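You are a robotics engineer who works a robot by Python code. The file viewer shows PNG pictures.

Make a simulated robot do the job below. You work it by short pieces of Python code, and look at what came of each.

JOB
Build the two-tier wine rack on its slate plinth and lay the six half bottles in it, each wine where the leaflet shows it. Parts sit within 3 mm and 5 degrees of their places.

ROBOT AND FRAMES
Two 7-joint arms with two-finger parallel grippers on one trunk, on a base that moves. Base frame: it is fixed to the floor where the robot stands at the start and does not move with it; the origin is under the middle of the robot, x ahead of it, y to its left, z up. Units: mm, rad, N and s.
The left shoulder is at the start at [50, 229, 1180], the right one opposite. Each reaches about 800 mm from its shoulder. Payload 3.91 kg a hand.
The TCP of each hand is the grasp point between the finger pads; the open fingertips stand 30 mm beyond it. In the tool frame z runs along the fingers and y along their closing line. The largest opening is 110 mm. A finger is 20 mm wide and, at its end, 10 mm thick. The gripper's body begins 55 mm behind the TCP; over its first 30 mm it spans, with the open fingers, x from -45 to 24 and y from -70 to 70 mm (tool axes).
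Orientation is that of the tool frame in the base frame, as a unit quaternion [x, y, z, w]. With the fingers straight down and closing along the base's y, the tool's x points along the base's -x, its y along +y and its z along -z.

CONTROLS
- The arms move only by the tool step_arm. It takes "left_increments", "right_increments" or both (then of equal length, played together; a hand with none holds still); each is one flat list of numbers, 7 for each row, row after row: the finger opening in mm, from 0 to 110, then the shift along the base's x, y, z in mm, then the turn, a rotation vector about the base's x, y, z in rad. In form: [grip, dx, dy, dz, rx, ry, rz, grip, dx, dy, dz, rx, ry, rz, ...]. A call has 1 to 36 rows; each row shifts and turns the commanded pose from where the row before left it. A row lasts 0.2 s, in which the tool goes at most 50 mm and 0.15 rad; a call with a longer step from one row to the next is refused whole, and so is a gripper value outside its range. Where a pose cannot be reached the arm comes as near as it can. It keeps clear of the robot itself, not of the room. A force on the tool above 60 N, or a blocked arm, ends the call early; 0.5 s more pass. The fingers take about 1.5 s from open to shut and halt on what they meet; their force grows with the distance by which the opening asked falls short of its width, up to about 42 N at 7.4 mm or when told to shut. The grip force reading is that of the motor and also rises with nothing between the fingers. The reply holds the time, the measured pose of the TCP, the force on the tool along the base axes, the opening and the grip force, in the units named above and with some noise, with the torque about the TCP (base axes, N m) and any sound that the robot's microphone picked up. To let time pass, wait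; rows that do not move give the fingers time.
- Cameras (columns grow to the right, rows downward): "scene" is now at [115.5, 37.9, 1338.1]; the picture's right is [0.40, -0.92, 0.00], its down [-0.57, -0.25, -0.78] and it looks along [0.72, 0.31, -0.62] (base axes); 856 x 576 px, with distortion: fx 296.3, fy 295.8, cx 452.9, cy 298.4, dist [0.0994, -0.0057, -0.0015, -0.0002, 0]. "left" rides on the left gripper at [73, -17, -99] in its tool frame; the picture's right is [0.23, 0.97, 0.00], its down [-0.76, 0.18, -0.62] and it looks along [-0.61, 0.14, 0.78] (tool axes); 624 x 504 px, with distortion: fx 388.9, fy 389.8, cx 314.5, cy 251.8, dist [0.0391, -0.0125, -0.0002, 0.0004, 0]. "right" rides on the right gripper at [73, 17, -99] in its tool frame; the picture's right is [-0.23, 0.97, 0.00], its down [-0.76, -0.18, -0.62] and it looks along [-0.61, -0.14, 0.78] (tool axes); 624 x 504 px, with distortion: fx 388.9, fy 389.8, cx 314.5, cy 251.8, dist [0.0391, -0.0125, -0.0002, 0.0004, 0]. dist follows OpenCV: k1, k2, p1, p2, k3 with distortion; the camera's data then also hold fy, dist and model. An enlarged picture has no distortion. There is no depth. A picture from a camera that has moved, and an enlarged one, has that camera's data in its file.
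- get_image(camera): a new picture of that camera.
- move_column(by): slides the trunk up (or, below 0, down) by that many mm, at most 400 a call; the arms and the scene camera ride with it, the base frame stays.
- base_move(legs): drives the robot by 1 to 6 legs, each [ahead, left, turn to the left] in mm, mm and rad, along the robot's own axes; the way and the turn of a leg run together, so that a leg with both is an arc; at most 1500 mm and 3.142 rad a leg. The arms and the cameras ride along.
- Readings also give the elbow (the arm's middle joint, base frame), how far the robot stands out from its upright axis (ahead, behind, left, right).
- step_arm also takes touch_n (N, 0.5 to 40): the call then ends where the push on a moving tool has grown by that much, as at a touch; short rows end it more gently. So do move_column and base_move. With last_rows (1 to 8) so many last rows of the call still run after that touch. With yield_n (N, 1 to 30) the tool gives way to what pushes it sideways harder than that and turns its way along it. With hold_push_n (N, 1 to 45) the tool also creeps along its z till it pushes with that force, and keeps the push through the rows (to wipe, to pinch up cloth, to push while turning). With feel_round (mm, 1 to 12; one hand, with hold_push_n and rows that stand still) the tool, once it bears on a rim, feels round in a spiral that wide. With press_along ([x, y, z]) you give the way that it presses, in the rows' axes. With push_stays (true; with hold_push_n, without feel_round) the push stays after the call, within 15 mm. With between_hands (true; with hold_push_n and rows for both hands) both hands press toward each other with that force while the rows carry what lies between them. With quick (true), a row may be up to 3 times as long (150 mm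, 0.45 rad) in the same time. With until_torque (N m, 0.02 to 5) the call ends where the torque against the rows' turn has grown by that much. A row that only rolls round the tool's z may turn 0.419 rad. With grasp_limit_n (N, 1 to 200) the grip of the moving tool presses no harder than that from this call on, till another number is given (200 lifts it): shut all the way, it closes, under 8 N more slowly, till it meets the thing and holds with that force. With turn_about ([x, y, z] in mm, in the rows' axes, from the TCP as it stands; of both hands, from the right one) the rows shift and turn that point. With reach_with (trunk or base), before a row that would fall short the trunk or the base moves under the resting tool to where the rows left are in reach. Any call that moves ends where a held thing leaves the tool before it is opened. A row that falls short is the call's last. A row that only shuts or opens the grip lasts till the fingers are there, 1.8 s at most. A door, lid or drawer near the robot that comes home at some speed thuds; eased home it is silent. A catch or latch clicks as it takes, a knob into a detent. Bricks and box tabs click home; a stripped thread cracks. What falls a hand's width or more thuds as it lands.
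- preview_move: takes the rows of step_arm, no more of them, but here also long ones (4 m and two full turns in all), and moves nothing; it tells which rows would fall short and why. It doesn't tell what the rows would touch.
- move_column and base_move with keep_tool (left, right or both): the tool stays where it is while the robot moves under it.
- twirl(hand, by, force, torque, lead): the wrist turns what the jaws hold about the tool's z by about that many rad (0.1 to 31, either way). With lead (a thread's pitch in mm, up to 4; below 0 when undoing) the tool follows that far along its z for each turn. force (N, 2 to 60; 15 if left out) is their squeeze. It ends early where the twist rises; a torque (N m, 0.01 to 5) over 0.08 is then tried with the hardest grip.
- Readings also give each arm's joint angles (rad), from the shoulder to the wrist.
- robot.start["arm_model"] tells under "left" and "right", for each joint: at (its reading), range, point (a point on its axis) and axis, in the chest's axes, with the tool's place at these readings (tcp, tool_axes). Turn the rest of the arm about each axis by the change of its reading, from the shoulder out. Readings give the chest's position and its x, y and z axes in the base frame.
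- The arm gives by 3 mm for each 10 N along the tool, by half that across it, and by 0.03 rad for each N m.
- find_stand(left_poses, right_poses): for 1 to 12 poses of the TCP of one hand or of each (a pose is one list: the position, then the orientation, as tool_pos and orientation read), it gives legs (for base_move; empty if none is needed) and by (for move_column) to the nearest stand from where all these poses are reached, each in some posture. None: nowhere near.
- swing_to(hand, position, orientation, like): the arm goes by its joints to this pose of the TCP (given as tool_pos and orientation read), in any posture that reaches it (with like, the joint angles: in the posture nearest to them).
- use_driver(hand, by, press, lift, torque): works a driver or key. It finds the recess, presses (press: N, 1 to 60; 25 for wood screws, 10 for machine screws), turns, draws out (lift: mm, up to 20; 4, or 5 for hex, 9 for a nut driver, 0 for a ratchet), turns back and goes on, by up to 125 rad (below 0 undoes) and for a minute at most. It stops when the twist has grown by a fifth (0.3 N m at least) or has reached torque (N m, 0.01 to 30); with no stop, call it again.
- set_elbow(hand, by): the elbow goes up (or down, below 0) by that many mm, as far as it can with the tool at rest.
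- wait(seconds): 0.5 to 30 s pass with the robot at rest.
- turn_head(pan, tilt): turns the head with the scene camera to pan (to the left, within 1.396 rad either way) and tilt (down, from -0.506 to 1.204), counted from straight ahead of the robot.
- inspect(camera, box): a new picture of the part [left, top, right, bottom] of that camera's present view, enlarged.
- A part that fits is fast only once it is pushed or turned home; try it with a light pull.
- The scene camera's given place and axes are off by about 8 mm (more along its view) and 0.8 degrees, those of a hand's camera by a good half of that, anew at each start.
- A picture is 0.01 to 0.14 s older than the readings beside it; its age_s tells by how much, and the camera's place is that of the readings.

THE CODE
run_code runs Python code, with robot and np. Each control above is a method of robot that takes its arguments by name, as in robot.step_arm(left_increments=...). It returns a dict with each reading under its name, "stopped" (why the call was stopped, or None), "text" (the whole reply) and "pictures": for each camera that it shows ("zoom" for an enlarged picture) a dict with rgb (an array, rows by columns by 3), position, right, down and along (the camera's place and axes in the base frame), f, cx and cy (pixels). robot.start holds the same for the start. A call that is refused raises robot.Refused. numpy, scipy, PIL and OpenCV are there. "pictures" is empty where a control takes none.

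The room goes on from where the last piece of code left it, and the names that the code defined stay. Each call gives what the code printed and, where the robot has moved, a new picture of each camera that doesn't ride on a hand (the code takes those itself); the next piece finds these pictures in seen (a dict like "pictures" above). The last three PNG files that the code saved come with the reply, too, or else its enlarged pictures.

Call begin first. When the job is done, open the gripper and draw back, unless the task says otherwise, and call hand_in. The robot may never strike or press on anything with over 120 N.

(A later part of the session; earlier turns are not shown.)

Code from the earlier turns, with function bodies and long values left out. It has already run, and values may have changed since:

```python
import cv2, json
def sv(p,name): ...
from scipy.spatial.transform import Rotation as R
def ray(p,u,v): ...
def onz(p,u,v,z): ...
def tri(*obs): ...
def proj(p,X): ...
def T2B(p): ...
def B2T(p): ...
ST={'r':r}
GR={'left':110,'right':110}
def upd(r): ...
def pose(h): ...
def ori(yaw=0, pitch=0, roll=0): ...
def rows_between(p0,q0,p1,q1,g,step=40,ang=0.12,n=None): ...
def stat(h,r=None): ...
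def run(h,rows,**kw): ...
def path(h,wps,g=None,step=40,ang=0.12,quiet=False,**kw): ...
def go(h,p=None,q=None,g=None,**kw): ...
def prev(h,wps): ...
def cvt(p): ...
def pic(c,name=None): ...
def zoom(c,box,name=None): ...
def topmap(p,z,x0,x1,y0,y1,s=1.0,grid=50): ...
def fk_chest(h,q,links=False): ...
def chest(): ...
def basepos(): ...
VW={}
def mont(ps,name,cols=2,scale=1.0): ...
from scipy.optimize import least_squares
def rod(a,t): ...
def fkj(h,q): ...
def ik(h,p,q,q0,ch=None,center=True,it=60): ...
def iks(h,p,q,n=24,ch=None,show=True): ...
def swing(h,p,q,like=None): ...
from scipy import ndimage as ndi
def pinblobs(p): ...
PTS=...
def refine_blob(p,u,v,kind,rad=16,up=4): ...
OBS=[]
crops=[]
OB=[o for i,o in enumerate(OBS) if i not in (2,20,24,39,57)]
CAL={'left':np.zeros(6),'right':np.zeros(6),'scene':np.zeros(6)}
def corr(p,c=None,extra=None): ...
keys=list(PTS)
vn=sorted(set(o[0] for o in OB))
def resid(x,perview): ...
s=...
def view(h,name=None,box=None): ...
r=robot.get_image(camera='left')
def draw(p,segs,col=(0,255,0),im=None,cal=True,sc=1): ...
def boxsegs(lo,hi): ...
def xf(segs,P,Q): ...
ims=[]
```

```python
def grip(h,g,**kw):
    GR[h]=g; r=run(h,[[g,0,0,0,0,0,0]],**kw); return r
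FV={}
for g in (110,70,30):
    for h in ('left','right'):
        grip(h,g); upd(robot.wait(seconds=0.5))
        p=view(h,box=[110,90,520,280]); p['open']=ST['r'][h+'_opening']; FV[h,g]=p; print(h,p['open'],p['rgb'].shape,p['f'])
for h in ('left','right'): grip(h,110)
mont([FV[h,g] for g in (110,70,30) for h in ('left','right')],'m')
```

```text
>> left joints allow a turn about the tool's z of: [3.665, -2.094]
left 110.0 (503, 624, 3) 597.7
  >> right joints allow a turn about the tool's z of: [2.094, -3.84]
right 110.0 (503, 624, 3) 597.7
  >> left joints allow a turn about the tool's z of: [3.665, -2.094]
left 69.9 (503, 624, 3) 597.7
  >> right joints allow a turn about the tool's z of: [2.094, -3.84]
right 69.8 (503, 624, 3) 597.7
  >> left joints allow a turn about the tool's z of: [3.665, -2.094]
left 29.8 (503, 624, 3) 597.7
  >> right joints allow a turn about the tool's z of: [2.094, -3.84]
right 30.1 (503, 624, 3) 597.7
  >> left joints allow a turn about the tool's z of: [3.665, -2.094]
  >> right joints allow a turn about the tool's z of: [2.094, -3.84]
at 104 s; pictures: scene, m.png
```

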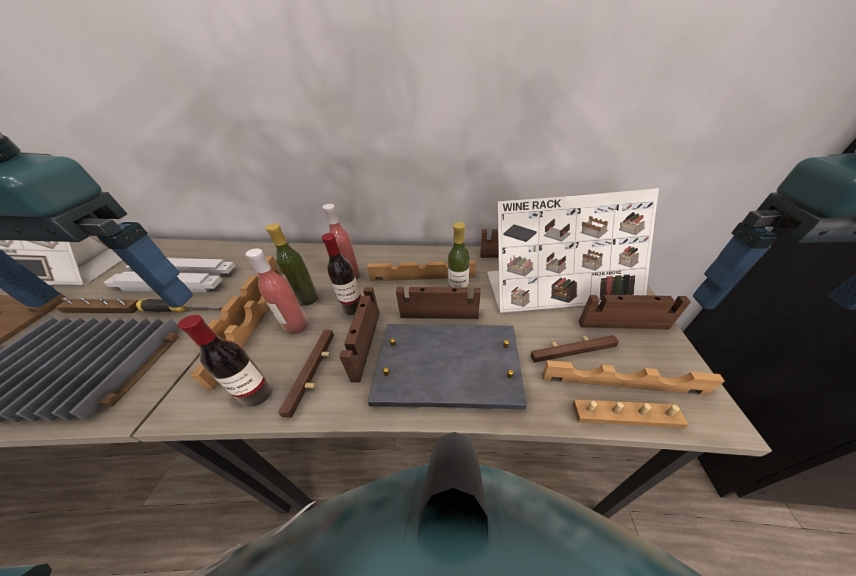

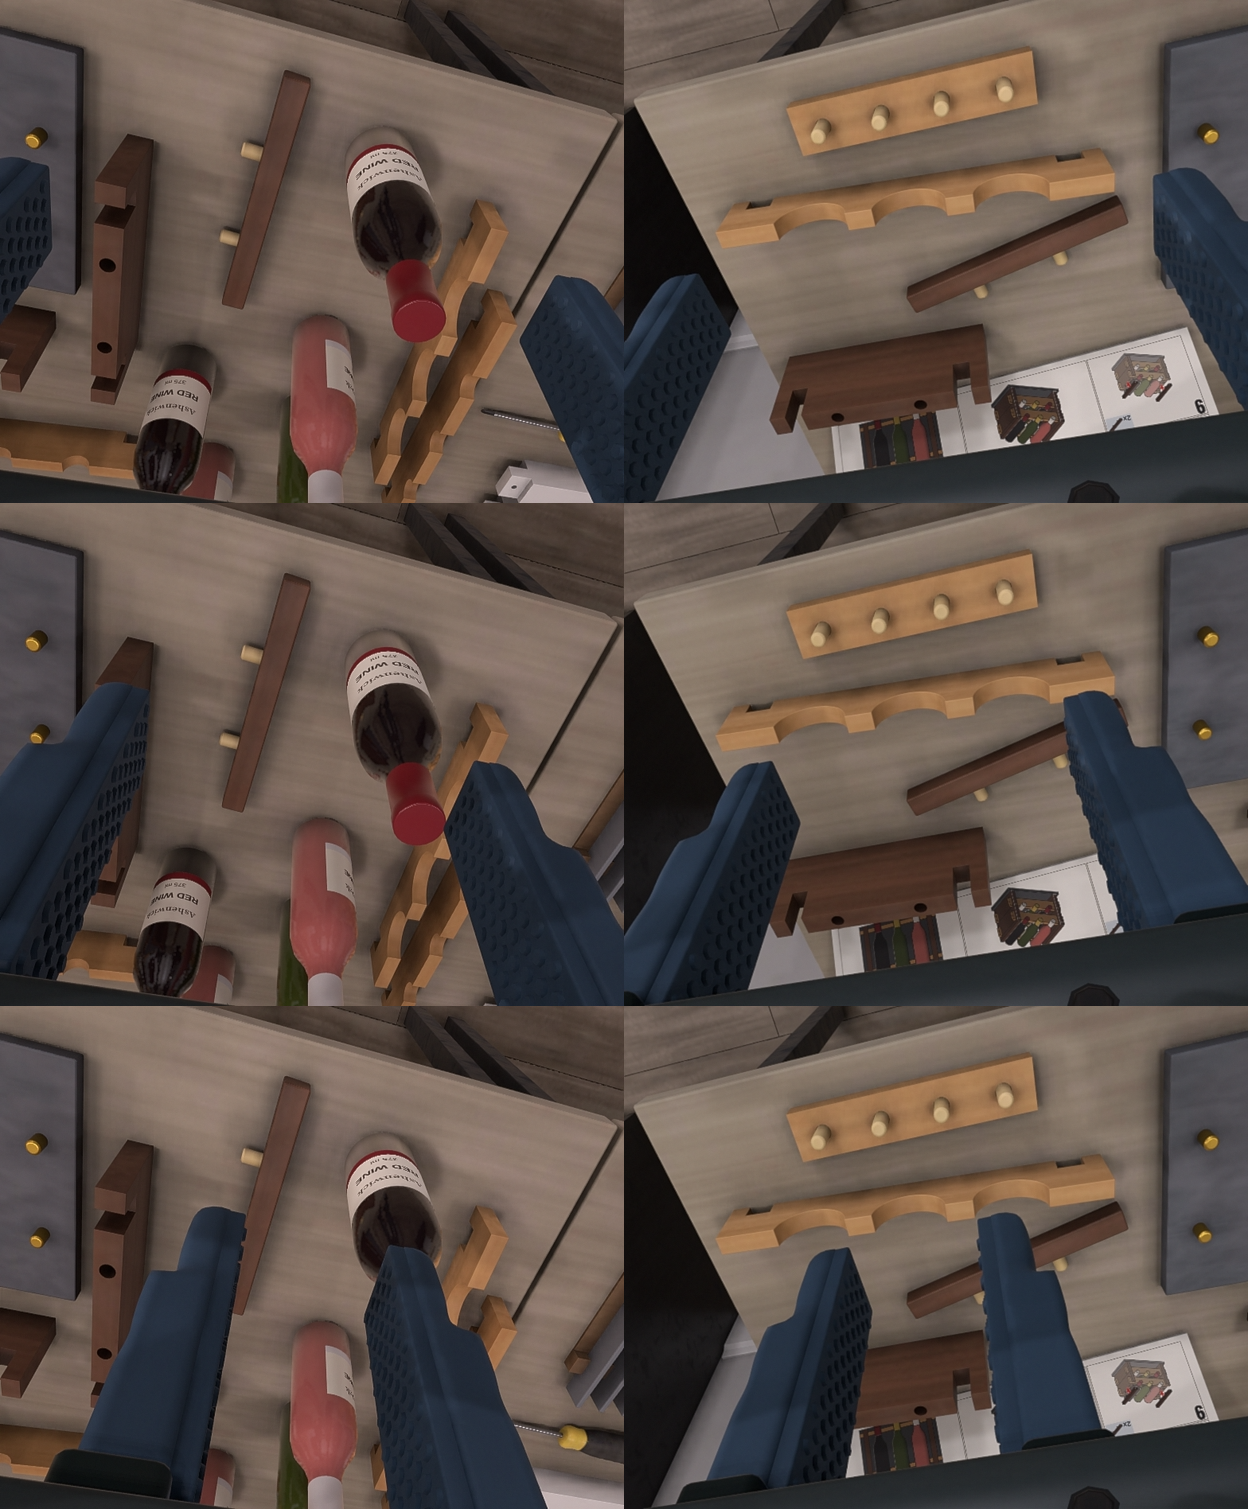

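```python
_run=run
def run(h,rows,**kw):
    r=None
    for i in range(0,len(rows),36):
        r=upd(robot.step_arm(**{h+'_increments':[float(x) for row in rows[i:i+36] for x in row]},**kw))
        extra=[l for l in r['text'].split('\n') if not any(l.startswith(k) for k in ('time','left_','right_','trunk travel','robot x','stands out','chest','head pan')) and 'joints allow' not in l]
        if extra: print('  >>',' | '.join(extra))
        if r['stopped'] or any('out of reach' in l for l in extra): r['short']=True; break
    return r
acc={'left':[],'right':[]}
for i in range(8):
    upd(robot.wait(seconds=0.5))
    for h in acc:
        p=view(h); P,Q=p['tcp'][h]
        acc[h].append(np.r_[Q.inv().apply(p['position']-P),Q.inv().apply(p['right']),Q.inv().apply(p['down']),Q.inv().apply(p['along']),P,p['position']])
NOM={}
for h in acc:
    a=np.array(acc[h]); m=a.mean(0); print(h,np.round(m,4).tolist()); print('   sd',np.round(a.std(0),4).tolist())
    NOM[h]=dict(position=m[:3],right=m[3:6],down=m[6:9],along=m[9:12])
```

```text
left [73.2769, -17.5244, -99.9378, 0.2243, 0.9745, -0.0007, -0.7622, 0.1749, -0.6233, -0.6073, 0.1403, 0.782, 499.6009, 638.984, 1240.2, 425.9007, 621.3124, 1339.8]
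   sd [0.045, 0.0178, 0.0002, 0.0, 0.0, 0.0, 0.0, 0.0, 0.0, 0.0, 0.0, 0.0, 0.045, 0.0178, 0.0, 0.0, 0.0, 0.0]
right [74.6565, 15.9434, -99.9563, -0.226, 0.9742, -0.0002, -0.7626, -0.177, -0.6221, -0.6061, -0.1404, 0.783, 500.4521, -20.177, 1240.1, 425.5997, -4.1729, 1339.9]
   sd [0.0, 0.0, 0.0, 0.0, 0.0, 0.0, 0.0, 0.0, 0.0, 0.0, 0.0, 0.0, 0.0, 0.0, 0.0, 0.0, 0.0, 0.0]
at 108 s; pictures: scene
```

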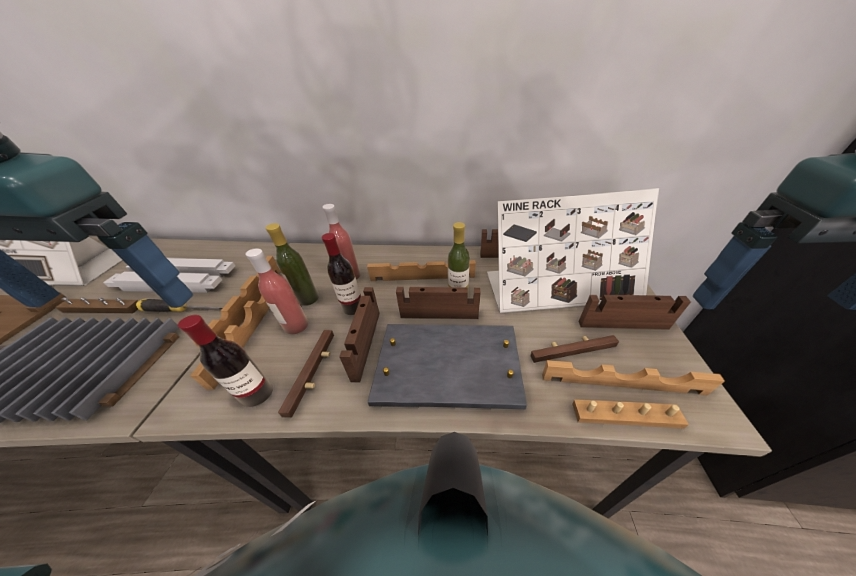

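```python
FO=[('left',110,1,0,555,279),('left',110,1,1,520,341),('left',110,-1,0,48,167),('left',110,-1,1,51,250),
('left',70,1,0,476,259),('left',70,1,1,444,321),('left',70,-1,0,148,185),('left',30,1,0,390,240),('left',30,1,1,364,303),('left',30,-1,0,244,207),
('right',110,-1,0,75,274),('right',110,-1,1,107,331),('right',110,1,0,530,177),('right',110,1,1,530,254),
('right',70,-1,0,149,259),('right',70,-1,1,176,319),('right',70,1,0,440,196),('right',30,-1,0,225,242),('right',30,-1,1,248,305),('right',30,1,0,354,212)]
NOM0={'left':dict(position=np.array([73.3,-16.9,-99.2]),right=np.array([.2250,.9744,0]),down=np.array([-.7624,.1760,-.6227]),along=np.array([-.6067,.1401,.7825]))}
NOM0['right']={k:v*np.array([1,-1,1])*(-1 if k=='right' else 1) for k,v in NOM0['left'].items()}
def toolcam(p,c=None):
    q=dict(p); q.update(NOM0[p['cam']]); return corr(q,c)
def resid2(x):
    out=list(resid(x[:-4],True)); a,d,z,a0=x[-4:]
    cal={'left':x[:6],'right':x[6:12]}
    for h,g,sg,far,u,v in FO:
        p=FV[h,g]; X=[a0+(-a if far else a),sg*(p['open']/2+d),z]
        out+=list((proj(toolcam(p,cal[h]),X)[0]-[u,v])/1.2)
    out+=[(a-10)/2,d/1.5,(z-30)/1.0,a0/0.3]
    return np.array(out)
s2=least_squares(resid2,np.r_[s.x,10,0,30,0],loss='soft_l1',f_scale=2)
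rr=resid2(s2.x); print(np.sqrt((rr[:2*len(OB)]**2).mean())*.3, np.round(rr[-4-2*len(FO):-4]*1.2,1))
print(s2.x[:6],s2.x[6:12],s2.x[-4:])
for i,k in enumerate(keys): print(k,s2.x[12+3*i:15+3*i])
sd=np.sqrt(np.diag(np.linalg.inv(s2.jac.T@s2.jac))); print('sd',np.round(sd[:18],2).tolist())
print(np.round(s2.x[36:-4].reshape(-1,6),1))
```

```text
0.12723017208769857 [ 0.6 -4.1 -0.8 -1.7  0.4 -0.6  0.4 -1.8 -1.7 -1.5 -0.4  3.5  0.8  2.9 -0.6 -0.6  0.8  6.2  0.5  1.4 -0.8 -0.4 -0.   1.2 -0.   0.5  0.4 -3.6 -0.9
 -1.   0.2 -0.2  0.3  0.4 -0.9 -0.  -0.9  0.1  1.6  2.3]
[-0.4 -0.6 12.6  1.2  8.1  0.2] [ 4.5  0.3 -1.5 -6.7 -7.8 -1.9] [ 9.5  1.2 29.6  0. ]
pLF [639.5 450.7 854. ]
pLB [723.4 449.5 853.8]
pRF [635.8 170.7 853.6]
pRB [719.8 169.7 853.7]
hA1 [843.5 382.1 920.4]
hA2 [842.5 298.  920.4]
hB1 [700.1 524.7 920. ]
hB2 [784.2 524.1 920. ]
sd [0.21, 0.62, 0.87, 1.31, 1.14, 1.52, 0.25, 0.64, 0.89, 1.5, 1.27, 1.52, 0.32, 0.38, 1.26, 0.34, 0.38, 1.28]
[[ 0.3  0.  -0.2  0.5  0.  -0.4]
 [-0.8 -0.5  0.4 -1.4  2.4 -0.5]
 [-0.  -0.   0.4 -0.8 -1.   0.3]
 [ 0.1 -0.2 -0.  -1.5 -0.3 -0.4]
 [-0.2  0.6  0.2  3.2  0.4  1.2]
 [-0.1 -0.5 -1.  -0.2  2.5 -0.7]
 [-0.2  0.   0.5 -1.6  0.7 -0.7]
 [-0.2  0.2  0.1  0.4  1.  -0.5]
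 [-0.3 -0.2 -0.  -0.9  1.6  1. ]
 [ 0.3 -0.  -0.4 -0.  -0.5  0.2]
 [ 0.3  0.5 -0.1  2.3 -0.8  1.2]
 [ 0.1 -0.  -0.  -0.2 -0.4 -0.1]
 [ 0.2 -0.3  0.2 -0.8 -1.4 -1.1]
 [ 0.2  0.1 -0.3 -0.3 -0.4 -0.8]
 [ 0.   0.  -0.   0.   0.   0.8]
 [ 0.3  0.4  0.1  0.9 -1.4 -0.1]]
at 108 s; pictures: none, as the robot has not moved
```

```python
CAL['left']=s2.x[:6].copy(); CAL['right']=s2.x[6:12].copy()
EXTRA={n:s2.x[36:-4].reshape(-1,6)[i] for i,n in enumerate(vn)}
for n in vn: VW[n]['extra']=EXTRA[n]
def cam(p): return corr(p,None,p.get('extra'))
def fproj(c,X):
    X=np.atleast_2d(X)-c['position']; z=X@c['along']; x=X@c['right']/z; y=X@c['down']/z
    if c.get('dist') is not None:
        k1,k2,p1,p2,k3=c['dist']; r2=x*x+y*y; f=1+k1*r2+k2*r2*r2+k3*r2**3
        x,y=x*f+2*p1*x*y+p2*(r2+2*x*x), y*f+p1*(r2+2*y*y)+2*p2*x*y
    return np.stack([c['f']*x+c['cx'],c.get('fy',c['f'])*y+c['cy']],1)
def prism_segs(poly,t,sharp=None):
    # local: x along length, y thickness, z up
    S=[];n=len(poly)
    for i in range(n):
        a=poly[i];b=poly[(i+1)%n]
        for y in(-t/2,t/2): S.append(([a[0],y,a[1]],[b[0],y,b[1]]))
        if sharp is None or sharp[i]: S.append(([a[0],-t/2,a[1]],[a[0],t/2,a[1]]))
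    return np.array(S,float)
def circ(c,r,n=12,ax=2):
    t=np.linspace(0,2*np.pi,n+1); P=np.zeros((n+1,3)); o=[i for i in range(3) if i!=ax]; P[:,o[0]]=r*np.cos(t);P[:,o[1]]=r*np.sin(t);P+=c
    return np.stack([P[:-1],P[1:]],1)
def inpoly(poly,x,z):
    poly=np.array(poly); ins=np.zeros(x.shape,bool); n=len(poly)
    for i in range(n):
        x1,z1=poly[i];x2,z2=poly[(i+1)%n]
        if z1==z2: continue
        ins^=((z1>z)!=(z2>z))&(x<(x2-x1)*(z-z1)/(z2-z1)+x1)
    return ins
def m_side(d):
    L,Hh,t,sc,sw,sd_=d['L'],d['H'],d['t'],d['sc'],d['sw'],d['sd']
    poly=[(-L/2,0),(L/2,0),(L/2,Hh),(sc+sw/2,Hh),(sc+sw/2,Hh-sd_),(sc-sw/2,Hh-sd_),(sc-sw/2,Hh),(-sc+sw/2,Hh),(-sc+sw/2,Hh-sd_),(-sc-sw/2,Hh-sd_),(-sc-sw/2,Hh),(-L/2,Hh)]
    S=np.concatenate([prism_segs(poly,t),circ([42,0,Hh],d['hr']),circ([-42,0,Hh],d['hr'])])
    return S,poly,t
def m_box(d):
    L,Hh,t=d['L'],d['H'],d['t']; poly=[(-L/2,0),(L/2,0),(L/2,Hh),(-L/2,Hh)]
    return prism_segs(poly,t),poly,t
def objpose(d):
    return np.array([d['x'],d['y'],d['z']]), R.from_euler('z',d['yaw'],degrees=True)*R.from_euler('y',d.get('pit',0),degrees=True)*R.from_euler('x',d.get('rol',0),degrees=True)
def wsegs(model,d):
    S,poly,t=model(d); P,Q=objpose(d); return S@Q.as_matrix().T+P
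def hidden(model,d,X,o):
    S,poly,t=model(d); P,Q=objpose(d); M=Q.as_matrix()
    Xl=(X-P)@M; ol=(o-P)@M; D=ol-Xl; D/=np.linalg.norm(D,axis=1)[:,None]
    ts=np.r_[0.6,1.5,3,5,np.arange(8,400,4.)]
    Y=Xl[:,None]+D[:,None]*ts[None,:,None]
    return ((np.abs(Y[...,1])<t/2-1e-3)&inpoly(poly,Y[...,0],Y[...,2])).any(1)
def gripmask(p):
    if 'gm' in p: return p['gm']
    im=cv2.GaussianBlur(p['rgb'],(0,0),1.5).astype(float); r_,g_,b_=im[...,0],im[...,1],im[...,2]
    m=((b_-r_)/(b_+r_+10)>0.16)|((g_>r_*1.03)&(b_>r_*1.0)&(g_<95))
    m=ndi.binary_opening(m,iterations=2); m=ndi.binary_dilation(ndi.binary_fill_holes(m),iterations=5)
    p['gm']=m; return m
def edge_obs(p,c,model,d,others,k,spacing=7,thr=3.0):
    S=wsegs(model,d); idx=[];ts=[]
    ok=((S-c['position'])@c['along']).min(1)>25
    for i,(a,b) in enumerate(S):
        if not ok[i]: continue
        uv=fproj(c,np.array([a,b])); l=np.linalg.norm(uv[1]-uv[0])
        if l<2.5 or l>3000: continue
        n=max(1,int(l/spacing))
        for t in (np.arange(n)+.5)/n: idx.append(i);ts.append(t)
    if not idx: return None
    idx=np.array(idx);ts=np.array(ts)
    X=S[idx,0]+(S[idx,1]-S[idx,0])*ts[:,None]
    vis=~hidden(model,d,X,c['position'])
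    for m2,d2 in others: vis&=~hidden(m2,d2,X,c['position'])
    uv=fproj(c,X); tg=fproj(c,X+(S[idx,1]-S[idx,0])*1e-3)-uv; tg/=np.linalg.norm(tg,axis=1)[:,None]+1e-12; nr=np.stack([-tg[:,1],tg[:,0]],1)
    Hh,W=p['rgb'].shape[:2]
    ang=((X-c['position'])@c['along'])/np.linalg.norm(X-c['position'],axis=1)
    vis&=(uv[:,0]>k+3)&(uv[:,0]<W-k-4)&(uv[:,1]>k+3)&(uv[:,1]<Hh-k-4)&(ang>0.45)
    idx,ts,uv,tg,nr=idx[vis],ts[vis],uv[vis],tg[vis],nr[vis]
    if len(idx)==0: return None
    gm=gripmask(p); v=~gm[uv[:,1].round().astype(int),uv[:,0].round().astype(int)]
    idx,ts,uv,tg,nr=idx[v],ts[v],uv[v],tg[v],nr[v]
    if len(idx)==0: return None
    if 'fl' not in p: p['fl']=cv2.GaussianBlur(np.sqrt(p['rgb'].astype(np.float32)+8)*16,(0,0),0.6)
    off=np.arange(-k-1,k+1.01,0.5); prof=0
    for s_ in(-2,-1,0,1,2):
        Pn=(uv[:,None]+nr[:,None]*off[None,:,None]+tg[:,None]*s_).astype(np.float32)
        prof=prof+cv2.remap(p['fl'],Pn[...,0],Pn[...,1],cv2.INTER_LINEAR)/5
    g=np.linalg.norm(prof[:,2:]-prof[:,:-2],axis=2); o=off[1:-1]
    gw=g*np.exp(-(o/(k*0.9))**2/2)
    pk=np.zeros_like(g,bool); pk[:,1:-1]=(g[:,1:-1]>=g[:,:-2])&(g[:,1:-1]>=g[:,2:])
    j=np.argmax(gw*pk,1); j=np.clip(j,1,len(o)-2); a=np.arange(len(j))
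    g0,g1,g2=g[a,j-1],g[a,j],g[a,j+1]; dl=0.5*(g0-g2)/(g0-2*g1+g2-1e-6)
    good=(g1>thr)&pk[a,j]; pos=uv+nr*(o[j]+np.clip(dl,-1,1)*.5)[:,None]
    return idx[good],ts[good],pos[good],nr[good],np.clip(g1[good]/10,0.3,1)
def fit(model,d,free,views,others=(),ks=(8,5,3,2),cams=None,prior=None,verbose=True):
    d=dict(d); cams=cams or [cam(p) for p in views]; d0=dict(d)
    for k in ks:
        E=[edge_obs(p,c,model,d,others,k) for p,c in zip(views,cams)]
        def f(x):
            dd=dict(d); dd.update(zip(free,x)); S=wsegs(model,dd); out=[]
            for e,c in zip(E,cams):
                if e is None or len(e[0])==0: continue
                idx,ts,pos,nr,w=e; X=S[idx,0]+(S[idx,1]-S[idx,0])*ts[:,None]
                out.append(((fproj(c,X)-pos)*nr).sum(1)*w)
            out.append(np.array([(dd[n]-d0[n])/(prior or {}).get(n,30) for n in free]))
            return np.concatenate(out)
        s=least_squares(f,[d[n] for n in free],loss='cauchy',f_scale=max(0.6,k/4),diff_step=None,x_scale=1.0)
        d.update(zip(free,[float(v) for v in s.x]))
    r_=f(s.x)
    if verbose:
        try: sd=np.sqrt(np.diag(np.linalg.inv(s.jac.T@s.jac)))
        except Exception: sd=np.full(len(free),np.nan)
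        print(' '.join('%s=%.2f(%.2f)'%(n,d[n],e) for n,e in zip(free,sd)),'| n',len(r_),'med %.2f'%np.median(np.abs(r_)))
    return d
def overlay(p,objs,sc=1,c=None,box=None,col=(0,255,0)):
    c=c or cam(p); im=cv2.resize(p['rgb'],None,fx=sc,fy=sc,interpolation=cv2.INTER_CUBIC) if sc!=1 else p['rgb'].copy()
    for model,d in objs:
        S=wsegs(model,d); X=np.concatenate([np.linspace(a,b,max(2,int(np.linalg.norm(a-b)/2.5))) for a,b in S])
        vis=((X-c['position'])@c['along'])/np.linalg.norm(X-c['position'],axis=1)>0.45
        for m2,d2 in objs: vis&=~hidden(m2,d2,X,c['position'])
        for u,v in (fproj(c,X[vis])+.5)*sc-.5:
            if 0<=u<im.shape[1]-1 and 0<=v<im.shape[0]-1: im[int(round(v)),int(round(u))]=col
    return im
SIDE=dict(L=210,H=88,t=22,sc=80,sw=18,sd=30,hr=6.5)
A=dict(SIDE,x=843,y=340,z=832,yaw=89.3); B=dict(SIDE,x=742.2,y=524.4,z=832,yaw=-0.4)
SL=dict(L=330,H=14,t=220,x=679.6,y=310.2,z=832,yaw=89.24)
views=[VW[n] for n in vn]
SL=fit(m_box,SL,['x','y','z','yaw','L','H','t'],views,[(m_side,A),(m_side,B)],ks=(12,8,5,3,2))
A=fit(m_side,A,['x','y','z','yaw','L','H','t','sc','sw','sd','hr'],views,[(m_side,B)])
B=fit(m_side,B,['x','y','z','yaw','L','H','t','sc','sw','sd','hr'],views,[(m_side,A)])
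objs=[(m_box,SL),(m_side,A),(m_side,B)]
mont([overlay(VW[n],objs,2)[:720] for n in ('cl0','cl6')],'m',cols=1)
```

```text
x=679.81(0.04) y=309.89(0.04) z=842.84(0.11) yaw=89.23(0.02) L=334.76(0.09) H=-0.01(0.13) t=220.05(0.07) | n 3667 med 0.24
x=842.84(0.07) y=340.17(0.06) z=821.37(0.22) yaw=89.39(0.04) L=219.84(0.17) H=99.26(0.21) t=21.87(0.11) sc=85.08(0.08) sw=16.98(0.16) sd=40.05(0.37) hr=6.17(0.11) | n 1522 med 0.14
x=741.82(0.09) y=524.14(0.06) z=821.21(0.25) yaw=-0.41(0.04) L=219.42(0.25) H=99.33(0.27) t=22.05(0.10) sc=84.96(0.11) sw=16.84(0.21) sd=40.12(0.41) hr=6.29(0.11) | n 993 med 0.17
at 108 s; pictures: m.png
```

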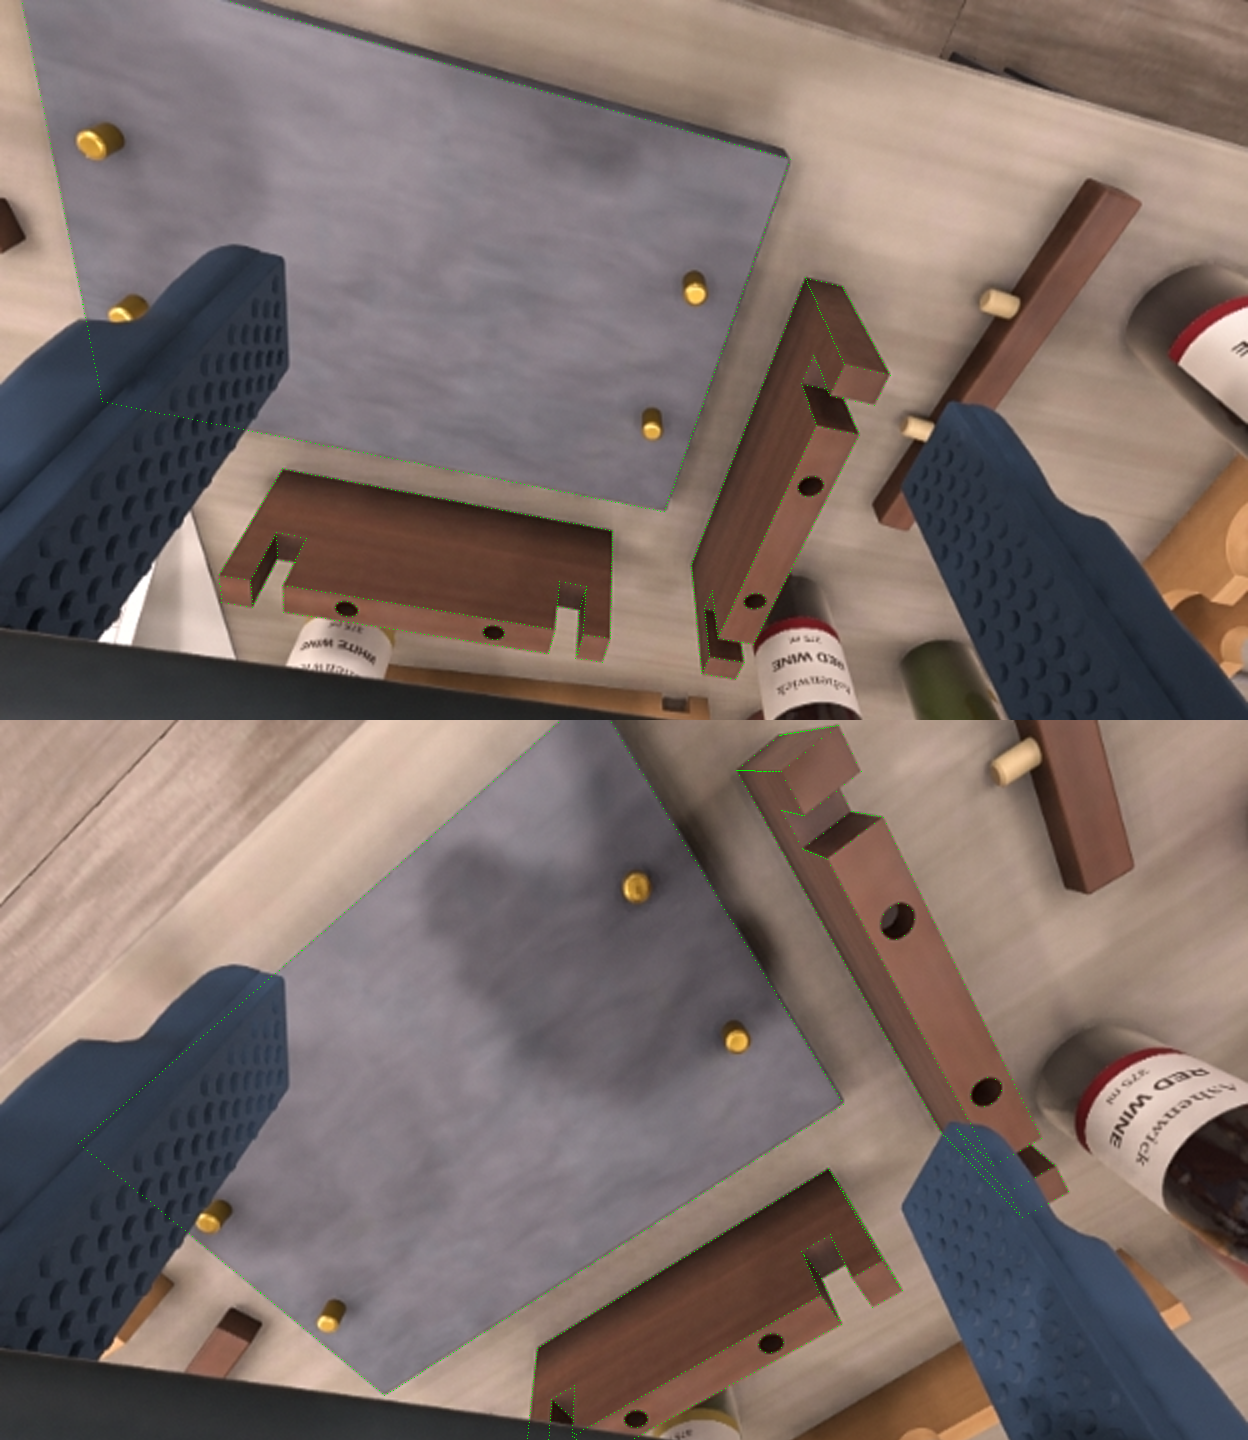

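```python
ZT=820.5
SIDE=dict(L=220,H=100,t=22,sc=85,sw=17,sd=40,hr=6.25)
SL.update(z=ZT,H=22)
SL=fit(m_box,SL,['x','y','yaw','L','H','t'],views,[(m_side,A),(m_side,B)],ks=(4,3,2))
def survey(h,poses,pre):
    out=[]
    for i,(p,q) in enumerate(poses):
        go(h,p,q); upd(robot.wait(seconds=0.5)); out.append(view(h,pre+str(i)))
    return out
SVL=survey('left',[([560,720,1200],ori(0)),([700,700,1220],ori(0,-5)),([720,640,1210],ori(50,-5)),([700,840,1200],ori(-50,-10))],'sl')
go('left',[500,640,1240],ori(0))
mont(SVL,'m1')
SVR=survey('right',[([500,-80,1080],ori(0,-10)),([600,-60,1150],ori(0,-5)),([600,-200,1100],ori(60,-10)),([600,60,1100],ori(-60,-10))],'sr')
go('right',[500,-20,1240],ori(0))
mont(SVR,'m2')
```

```text
x=679.89(0.05) y=309.94(0.06) yaw=89.23(0.02) L=334.69(0.12) H=22.43(0.13) t=219.72(0.10) | n 2364 med 0.30
left p [ 559.5  722.7 1198. ] z [-0.001, -0.004, -1.0] y [-0.0, 1.0, -0.004] F [-0.  -0.6  0.2] M [0.02, -0.01, 0.02] open 109.9 gf 0.2 stop None
left p [ 700.5  700.5 1223.1] z [-0.092, -0.001, -0.996] y [0.005, 1.0, -0.001] F [0.  0.  0.6] M [-0.02, -0.0, 0.0] open 109.9 gf 0.1 stop None
left p [ 722.8  637.9 1207.9] z [-0.058, -0.064, -0.996] y [-0.767, 0.641, 0.003] F [-0.8 -0.3  0.1] M [0.03, -0.01, 0.03] open 109.9 gf 0.0 stop None
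left p [ 698.3  841.2 1201.8] z [-0.111, 0.129, -0.985] y [0.766, 0.643, -0.002] F [-0.1 -0.4  0.2] M [0.02, -0.02, 0.0] open 109.9 gf 0.2 stop None
left p [ 498.8  639.3 1239.8] z [0.004, 0.001, -1.0] y [-0.0, 1.0, 0.001] F [ 0.   1.4 -0.3] M [-0.02, 0.01, -0.05] open 109.9 gf 0.2 stop None
right p [ 499.6  -81.1 1079.5] z [-0.178, 0.001, -0.984] y [0.001, 1.0, 0.001] F [0.  0.3 0.4] M [0.02, 0.01, -0.01] open 109.9 gf 0.0 stop None
right p [ 602.3  -58.7 1150.7] z [-0.092, 0.005, -0.996] y [0.002, 1.0, 0.005] F [0.4 1.1 0.3] M [-0.02, 0.01, -0.01] open 109.9 gf 0.0 stop None
right p [ 600.  -202.8 1097.5] z [-0.083, -0.149, -0.985] y [-0.868, 0.496, -0.002] F [-0.2  0.3 -0.4] M [0.01, -0.0, -0.03] open 109.9 gf 0.0 stop None
right p [ 600.6   62.5 1100. ] z [-0.09, 0.152, -0.984] y [0.867, 0.498, -0.003] F [-0.3 -0.7  0.2] M [0.01, -0.0, -0.02] open 109.9 gf 0.0 stop None
right p [ 500.3  -20.6 1241.1] z [0.003, 0.004, -1.0] y [-0.006, 1.0, 0.004] F [-0.7  0.5  0.5] M [0.03, 0.04, 0.03] open 109.9 gf 0.0 stop None
at 134 s; pictures: scene, m1.png, m2.png
```

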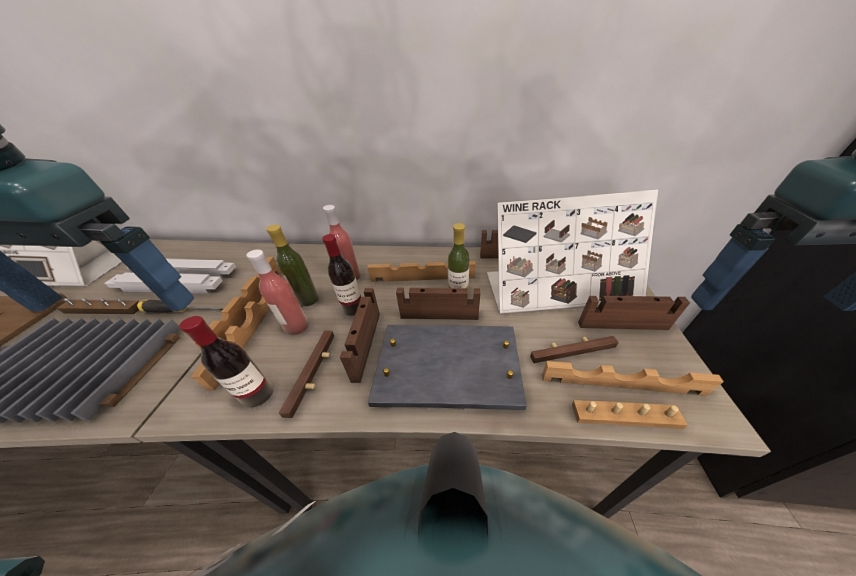

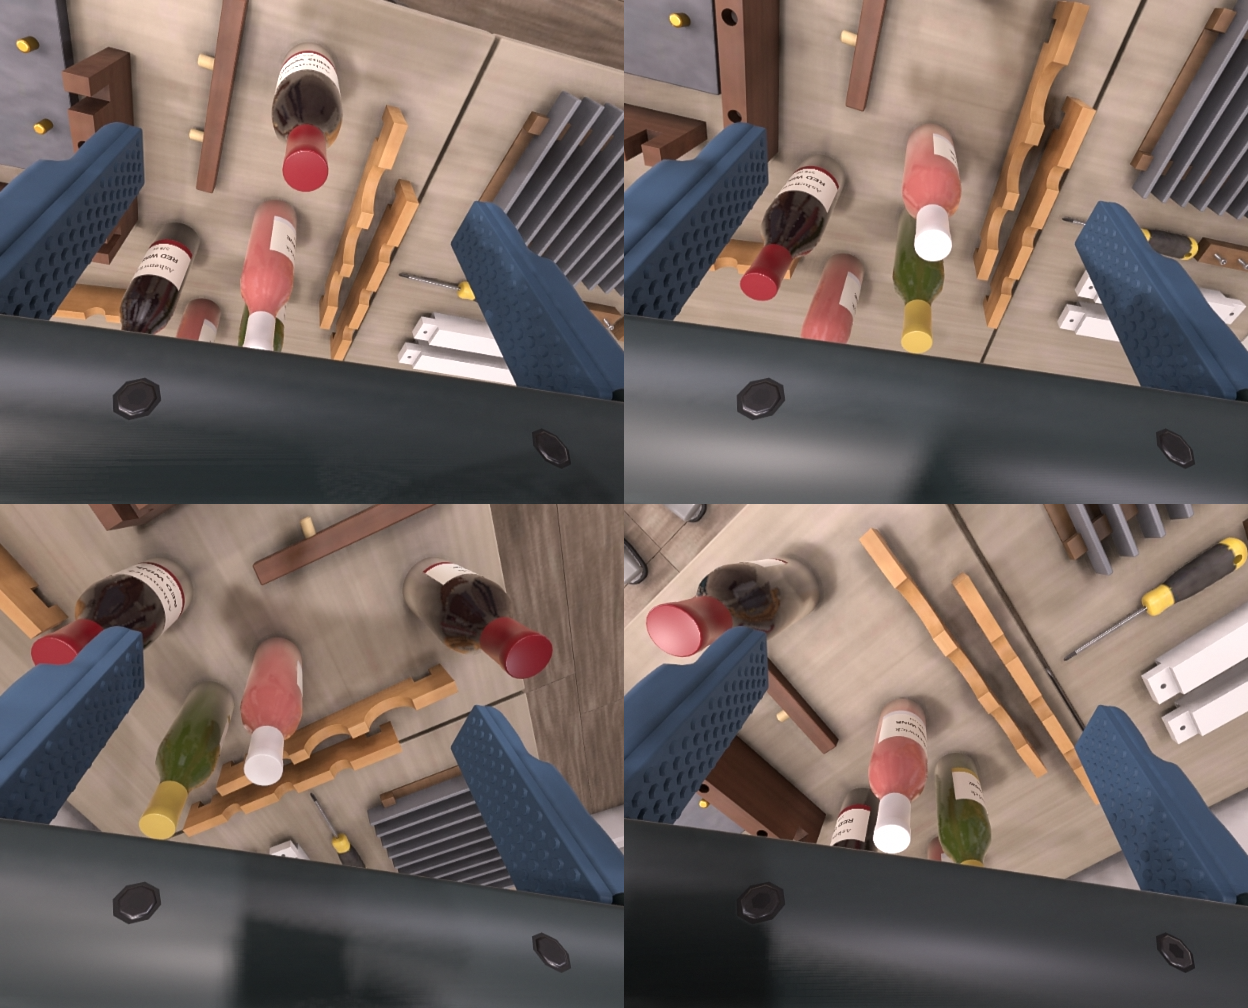

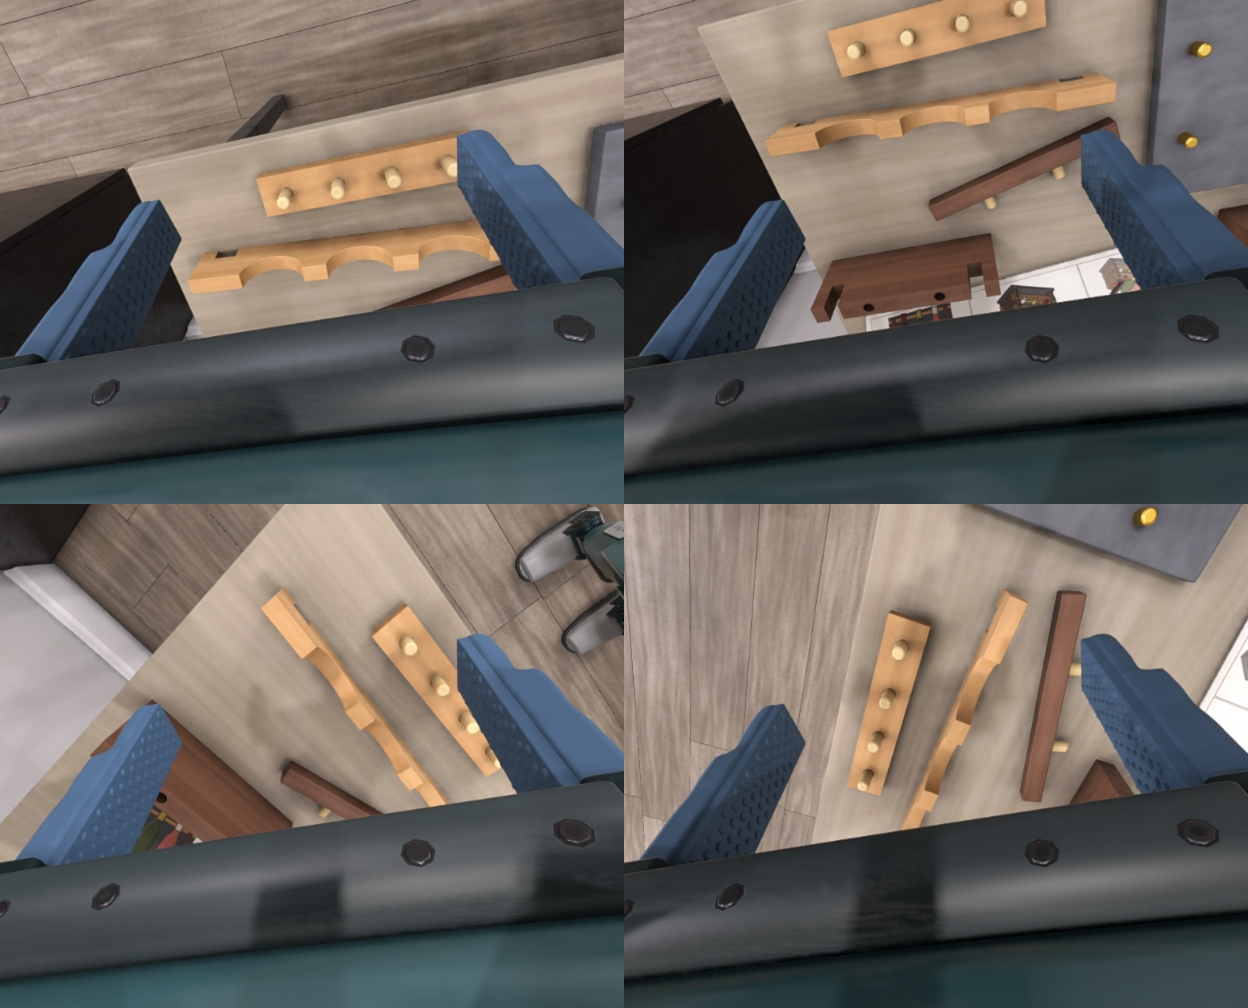

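```python
def T(*obs): 
    X,e=tri(*[(cam(VW[n] if isinstance(n,str) else n),u,v) for n,u,v in obs]); print(X,e); return X
def Z(n,u,v,z): return onz(cam(VW[n] if isinstance(n,str) else n),u,v,z)
print('bottle tops')
T(('sl0',305,171),('sl2',528,655-504),('sl3',673-624,630-504))
T(('sl1',933-624,244),('sl2',263,771-504),('sl3',892-624,838-504))
T(('sl1',917-624,342),('sl2',156,826-504))
T(('sl1',758-624,287),('sl2',52,655-504))
print('dowels')
T(('sr0',283,202),('sr1',855-624,50),('sr2',409,646-504),('sr3',866-624,785-504))
T(('sr0',336,190),('sr1',907-624,37),('sr2',442,687-504),('sr3',874-624,746-504))
T(('sr0',393,179),('sr1',962-624,23),('sr3',886-624,703-504))
T(('sr1',1019-624,8),('sr3',899-624,653-504))
print('rail R ends')
T(('sr0',189,293),('sr1',771-624,156),('sr2',261,609-504))
T(('sr1',1116-624,99),('sr3',1027-624,602-504))
print('cap R')
T(('sr1',936-624,221),('sr3',1041-624,802-504)); T(('sr3',1059-624,591-504),('cr4',270,1203-1008))
print('side C'); T(('sr1',869-624,307),('sr2',161,797-504)); print(Z('sr1',939-624,297,920.5))
print('cap L',Z('sl0',197,190,840),Z('sl0',213,192,840),Z('cl0',548,90,840),Z('cl0',570,101,840))
print('rails L',Z('sl3',860-624,540-504,880),Z('sl3',1040-624,775-504,880),Z('sl3',958-624,580-504,880),Z('sl1',992-624,325,880))
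SC=view('scene','S3'); SCz=view('scene','S3z',[330,240,560,420])
def fitcam(p,objs,ks=(12,8,5,3,2),c0=None,prior=(8,15),mode='cal'):
    x=np.zeros(6) if c0 is None else np.array(c0,float)
    mk=(lambda x:corr(p,x)) if mode=='cal' else (lambda x:corr(p,None,x))
    for k in ks:
        c=mk(x); E=[(edge_obs(p,c,m,d,[o for o in objs if o[1] is not d],k),wsegs(m,d)) for m,d in objs]
        def f(x):
            c=mk(x); out=[]
            for e,S in E:
                if e is None: continue
                idx,ts,pos,nr,w=e; X=S[idx,0]+(S[idx,1]-S[idx,0])*ts[:,None]
                out.append(((fproj(c,X)-pos)*nr).sum(1)*w)
            return np.concatenate(out+[x[:3]/prior[0],x[3:]/prior[1]])
        s=least_squares(f,x,loss='cauchy',f_scale=max(0.6,k/4)); x=s.x
    print('cam fit',x,'med %.2f'%np.median(np.abs(f(x))),len(f(x))); return x
objs=[(m_box,SL),(m_side,A),(m_side,B)]
c1=fitcam(SC,objs,ks=(6,4,3,2))
c2=fitcam(SCz,objs,c0=c1)
CAL['scene']=c2
mont([overlay(SCz,objs)],'m',cols=1)
```

```text
bottle tops
[ 606.   725.7 1058.5] [1.2, 1.0, 0.7]
[ 802.8  723.4 1059.7] [0.1, 0.1, 0.1]
[ 912.8  732.6 1057.1] [1.0, 1.0]
[ 878.4  588.4 1052.6] [1.6, 1.6]
dowels
[ 564.  -133.1  860.6] [1.1, 1.9, 1.6, 2.9]
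[563.5 -83.3 861.1] [1.4, 1.1, 1.1, 1.5]
[565.  -33.6 859.7] [1.1, 1.0, 1.5]
[566.1  16.5 861.1] [0.5, 0.5]
rail R ends
[ 630.4 -243.2  882.4] [3.0, 1.9, 1.1]
[654.8  91.2 879.1] [0.4, 0.4]
cap R
[ 761.6 -104.2  842.7] [0.6, 0.6]
[696.2 107.3 838.5] [10.7, 10.7]
side C
[ 810.1 -192.7  922.5] [0.7, 0.7]
[ 815.1 -111.2  920.5]
cap L [773.8 617.5 840. ] [772.  637.7 840. ] [549.5 626.5 840. ] [554.  653.4 840. ]
rails L [621.9 823.3 880. ] [953.5 829.3 880. ] [704.2 877.1 880. ] [1038.2  872.6  880. ]
cam fit [  5.6 -39.8  -2.4 -64.2 -17.7  -6.4] med 0.37 192
cam fit [  2.2   1.2 -15.7 -11.2 -12.9  -6.5] med 0.16 676
at 134 s; pictures: m.png
```

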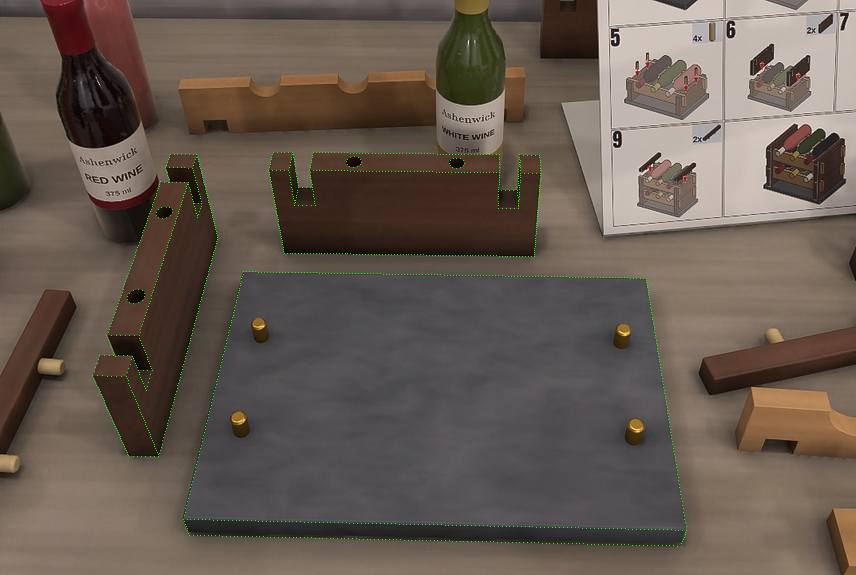

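```python
def m_rail(d):
    L,Hh,t,nw,nd,sp,w,dp=d['L'],d['H'],d['t'],d['nw'],d['nd'],d['sp'],d['w'],d['dp']; nc=d.get('nc',140)
    poly=[(-L/2,0),(-nc-nw/2,0),(-nc-nw/2,nd),(-nc+nw/2,nd),(-nc+nw/2,0),(nc-nw/2,0),(nc-nw/2,nd),(nc+nw/2,nd),(nc+nw/2,0),(L/2,0),(L/2,Hh)]
    sharp=[True]*len(poly)
    r_=(w*w/4+dp*dp)/(2*dp); a0=np.arctan2(w/2,r_-dp)
    for c in (sp,0,-sp):
        for j,a in enumerate(np.linspace(a0,-a0,11)):
            poly.append((c+r_*np.sin(a),Hh-dp+r_-r_*np.cos(a))); sharp.append(j in(0,10))
    poly.append((-L/2,Hh)); sharp.append(True)
    return prism_segs(poly,t,sharp),poly,t
SZR=view('scene','S3r',[520,280,740,440]); SZL=view('scene','S3l',[170,260,390,430]); SZB=view('scene','S3b',[340,200,520,320])
RB=dict(L=335,H=60,t=16,nw=23,nd=20,sp=78,w=58,dp=20)
RS=dict(L=335,H=60,t=16,nw=23,nd=20,sp=78,w=30,dp=12)
C=dict(SIDE,x=812.5,y=-152,z=ZT,yaw=87)
vr=SVR+[SZR,VW['cr0'],VW['cr4']]
C=fit(m_side,C,['x','y','yaw'],vr)
R1=dict(RB,x=635,y=-76,z=ZT,yaw=86)
R1=fit(m_rail,R1,['x','y','yaw','L','H'],vr,ks=(10,6))
R1=fit(m_rail,R1,['x','y','yaw','L','H','t','nw','nd','sp','w','dp'],vr)
CAPR=dict(L=220,H=22,t=16,x=725,y=0,z=ZT,yaw=106)
CAPR=fit(m_box,CAPR,['x','y','yaw','L','H','t'],vr+[VW['cr2']],[(m_rail,R1)],ks=(12,8,5,3,2))
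vl=SVL+[SZL]
CAPL=dict(L=220,H=22,t=16,x=663,y=634,z=ZT,yaw=-3)
CAPL=fit(m_box,CAPL,['x','y','yaw','L','H','t'],vl+[VW['cl0']],ks=(12,8,5,3,2))
R2=dict(R1,x=788,y=819,yaw=1); R3=dict(RS,x=871,y=868,z=ZT,yaw=-1)
R2=fit(m_rail,R2,['x','y','yaw'],vl,ks=(10,6,4,2))
R3=fit(m_rail,R3,['x','y','yaw'],vl,[(m_rail,R2)],ks=(10,6,4,2))
a=Z(SCz,189,133,ZT); b=Z(SCz,524,121,ZT); print(a,b)
R4=dict(RS,x=(a+b)[0]/2+8,y=(a+b)[1]/2,z=ZT,yaw=np.degrees(np.arctan2((a-b)[1],(a-b)[0])))
R4=fit(m_rail,R4,['x','y','yaw','L','H','nw','nd','sp','w','dp'],[SCz,SZB,VW['cl2'],VW['cl7']],[(m_side,A)],prior={'L':2})
objs=[(m_box,SL),(m_side,A),(m_side,B),(m_side,C),(m_rail,R1),(m_rail,R2),(m_rail,R3),(m_rail,R4),(m_box,CAPL),(m_box,CAPR)]
mont([overlay(p,objs) for p in (SZR,SZL,SZB,VW['sl3'])],'m',cols=2)
```

```text
x=813.63(0.09) y=-152.86(0.09) yaw=89.25(0.06) | n 532 med 0.23
x=636.53(0.07) y=-76.27(0.13) yaw=85.89(0.03) L=334.60(0.29) H=56.41(0.26) | n 1026 med 1.23
x=636.40(0.08) y=-76.44(0.12) yaw=85.97(0.03) L=335.38(0.32) H=58.37(0.18) t=15.62(0.11) nw=23.11(0.45) nd=19.07(0.40) sp=84.91(0.16) w=61.93(0.27) dp=29.44(0.23) | n 1059 med 0.34
x=724.96(0.17) y=-0.92(0.26) yaw=104.08(0.06) L=219.40(0.52) H=20.58(0.28) t=21.37(0.16) | n 579 med 0.36
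x=663.16(0.30) y=634.48(0.10) yaw=-4.55(0.07) L=219.37(0.57) H=20.90(0.23) t=21.29(0.16) | n 482 med 0.39
x=787.51(0.23) y=824.88(0.19) yaw=3.73(0.08) | n 419 med 0.61
x=874.15(0.28) y=875.94(0.10) yaw=-1.05(0.05) | n 572 med 0.39
[995.8 568.6 820.5] [1016.9  230.9  820.5]
x=1012.33(0.12) y=400.75(0.08) yaw=93.68(0.05) L=335.84(0.27) H=57.72(0.12) nw=22.90(0.42) nd=18.01(0.35) sp=85.05(0.15) w=30.01(0.30) dp=13.10(0.17) | n 624 med 0.12
at 134 s; pictures: m.png
```

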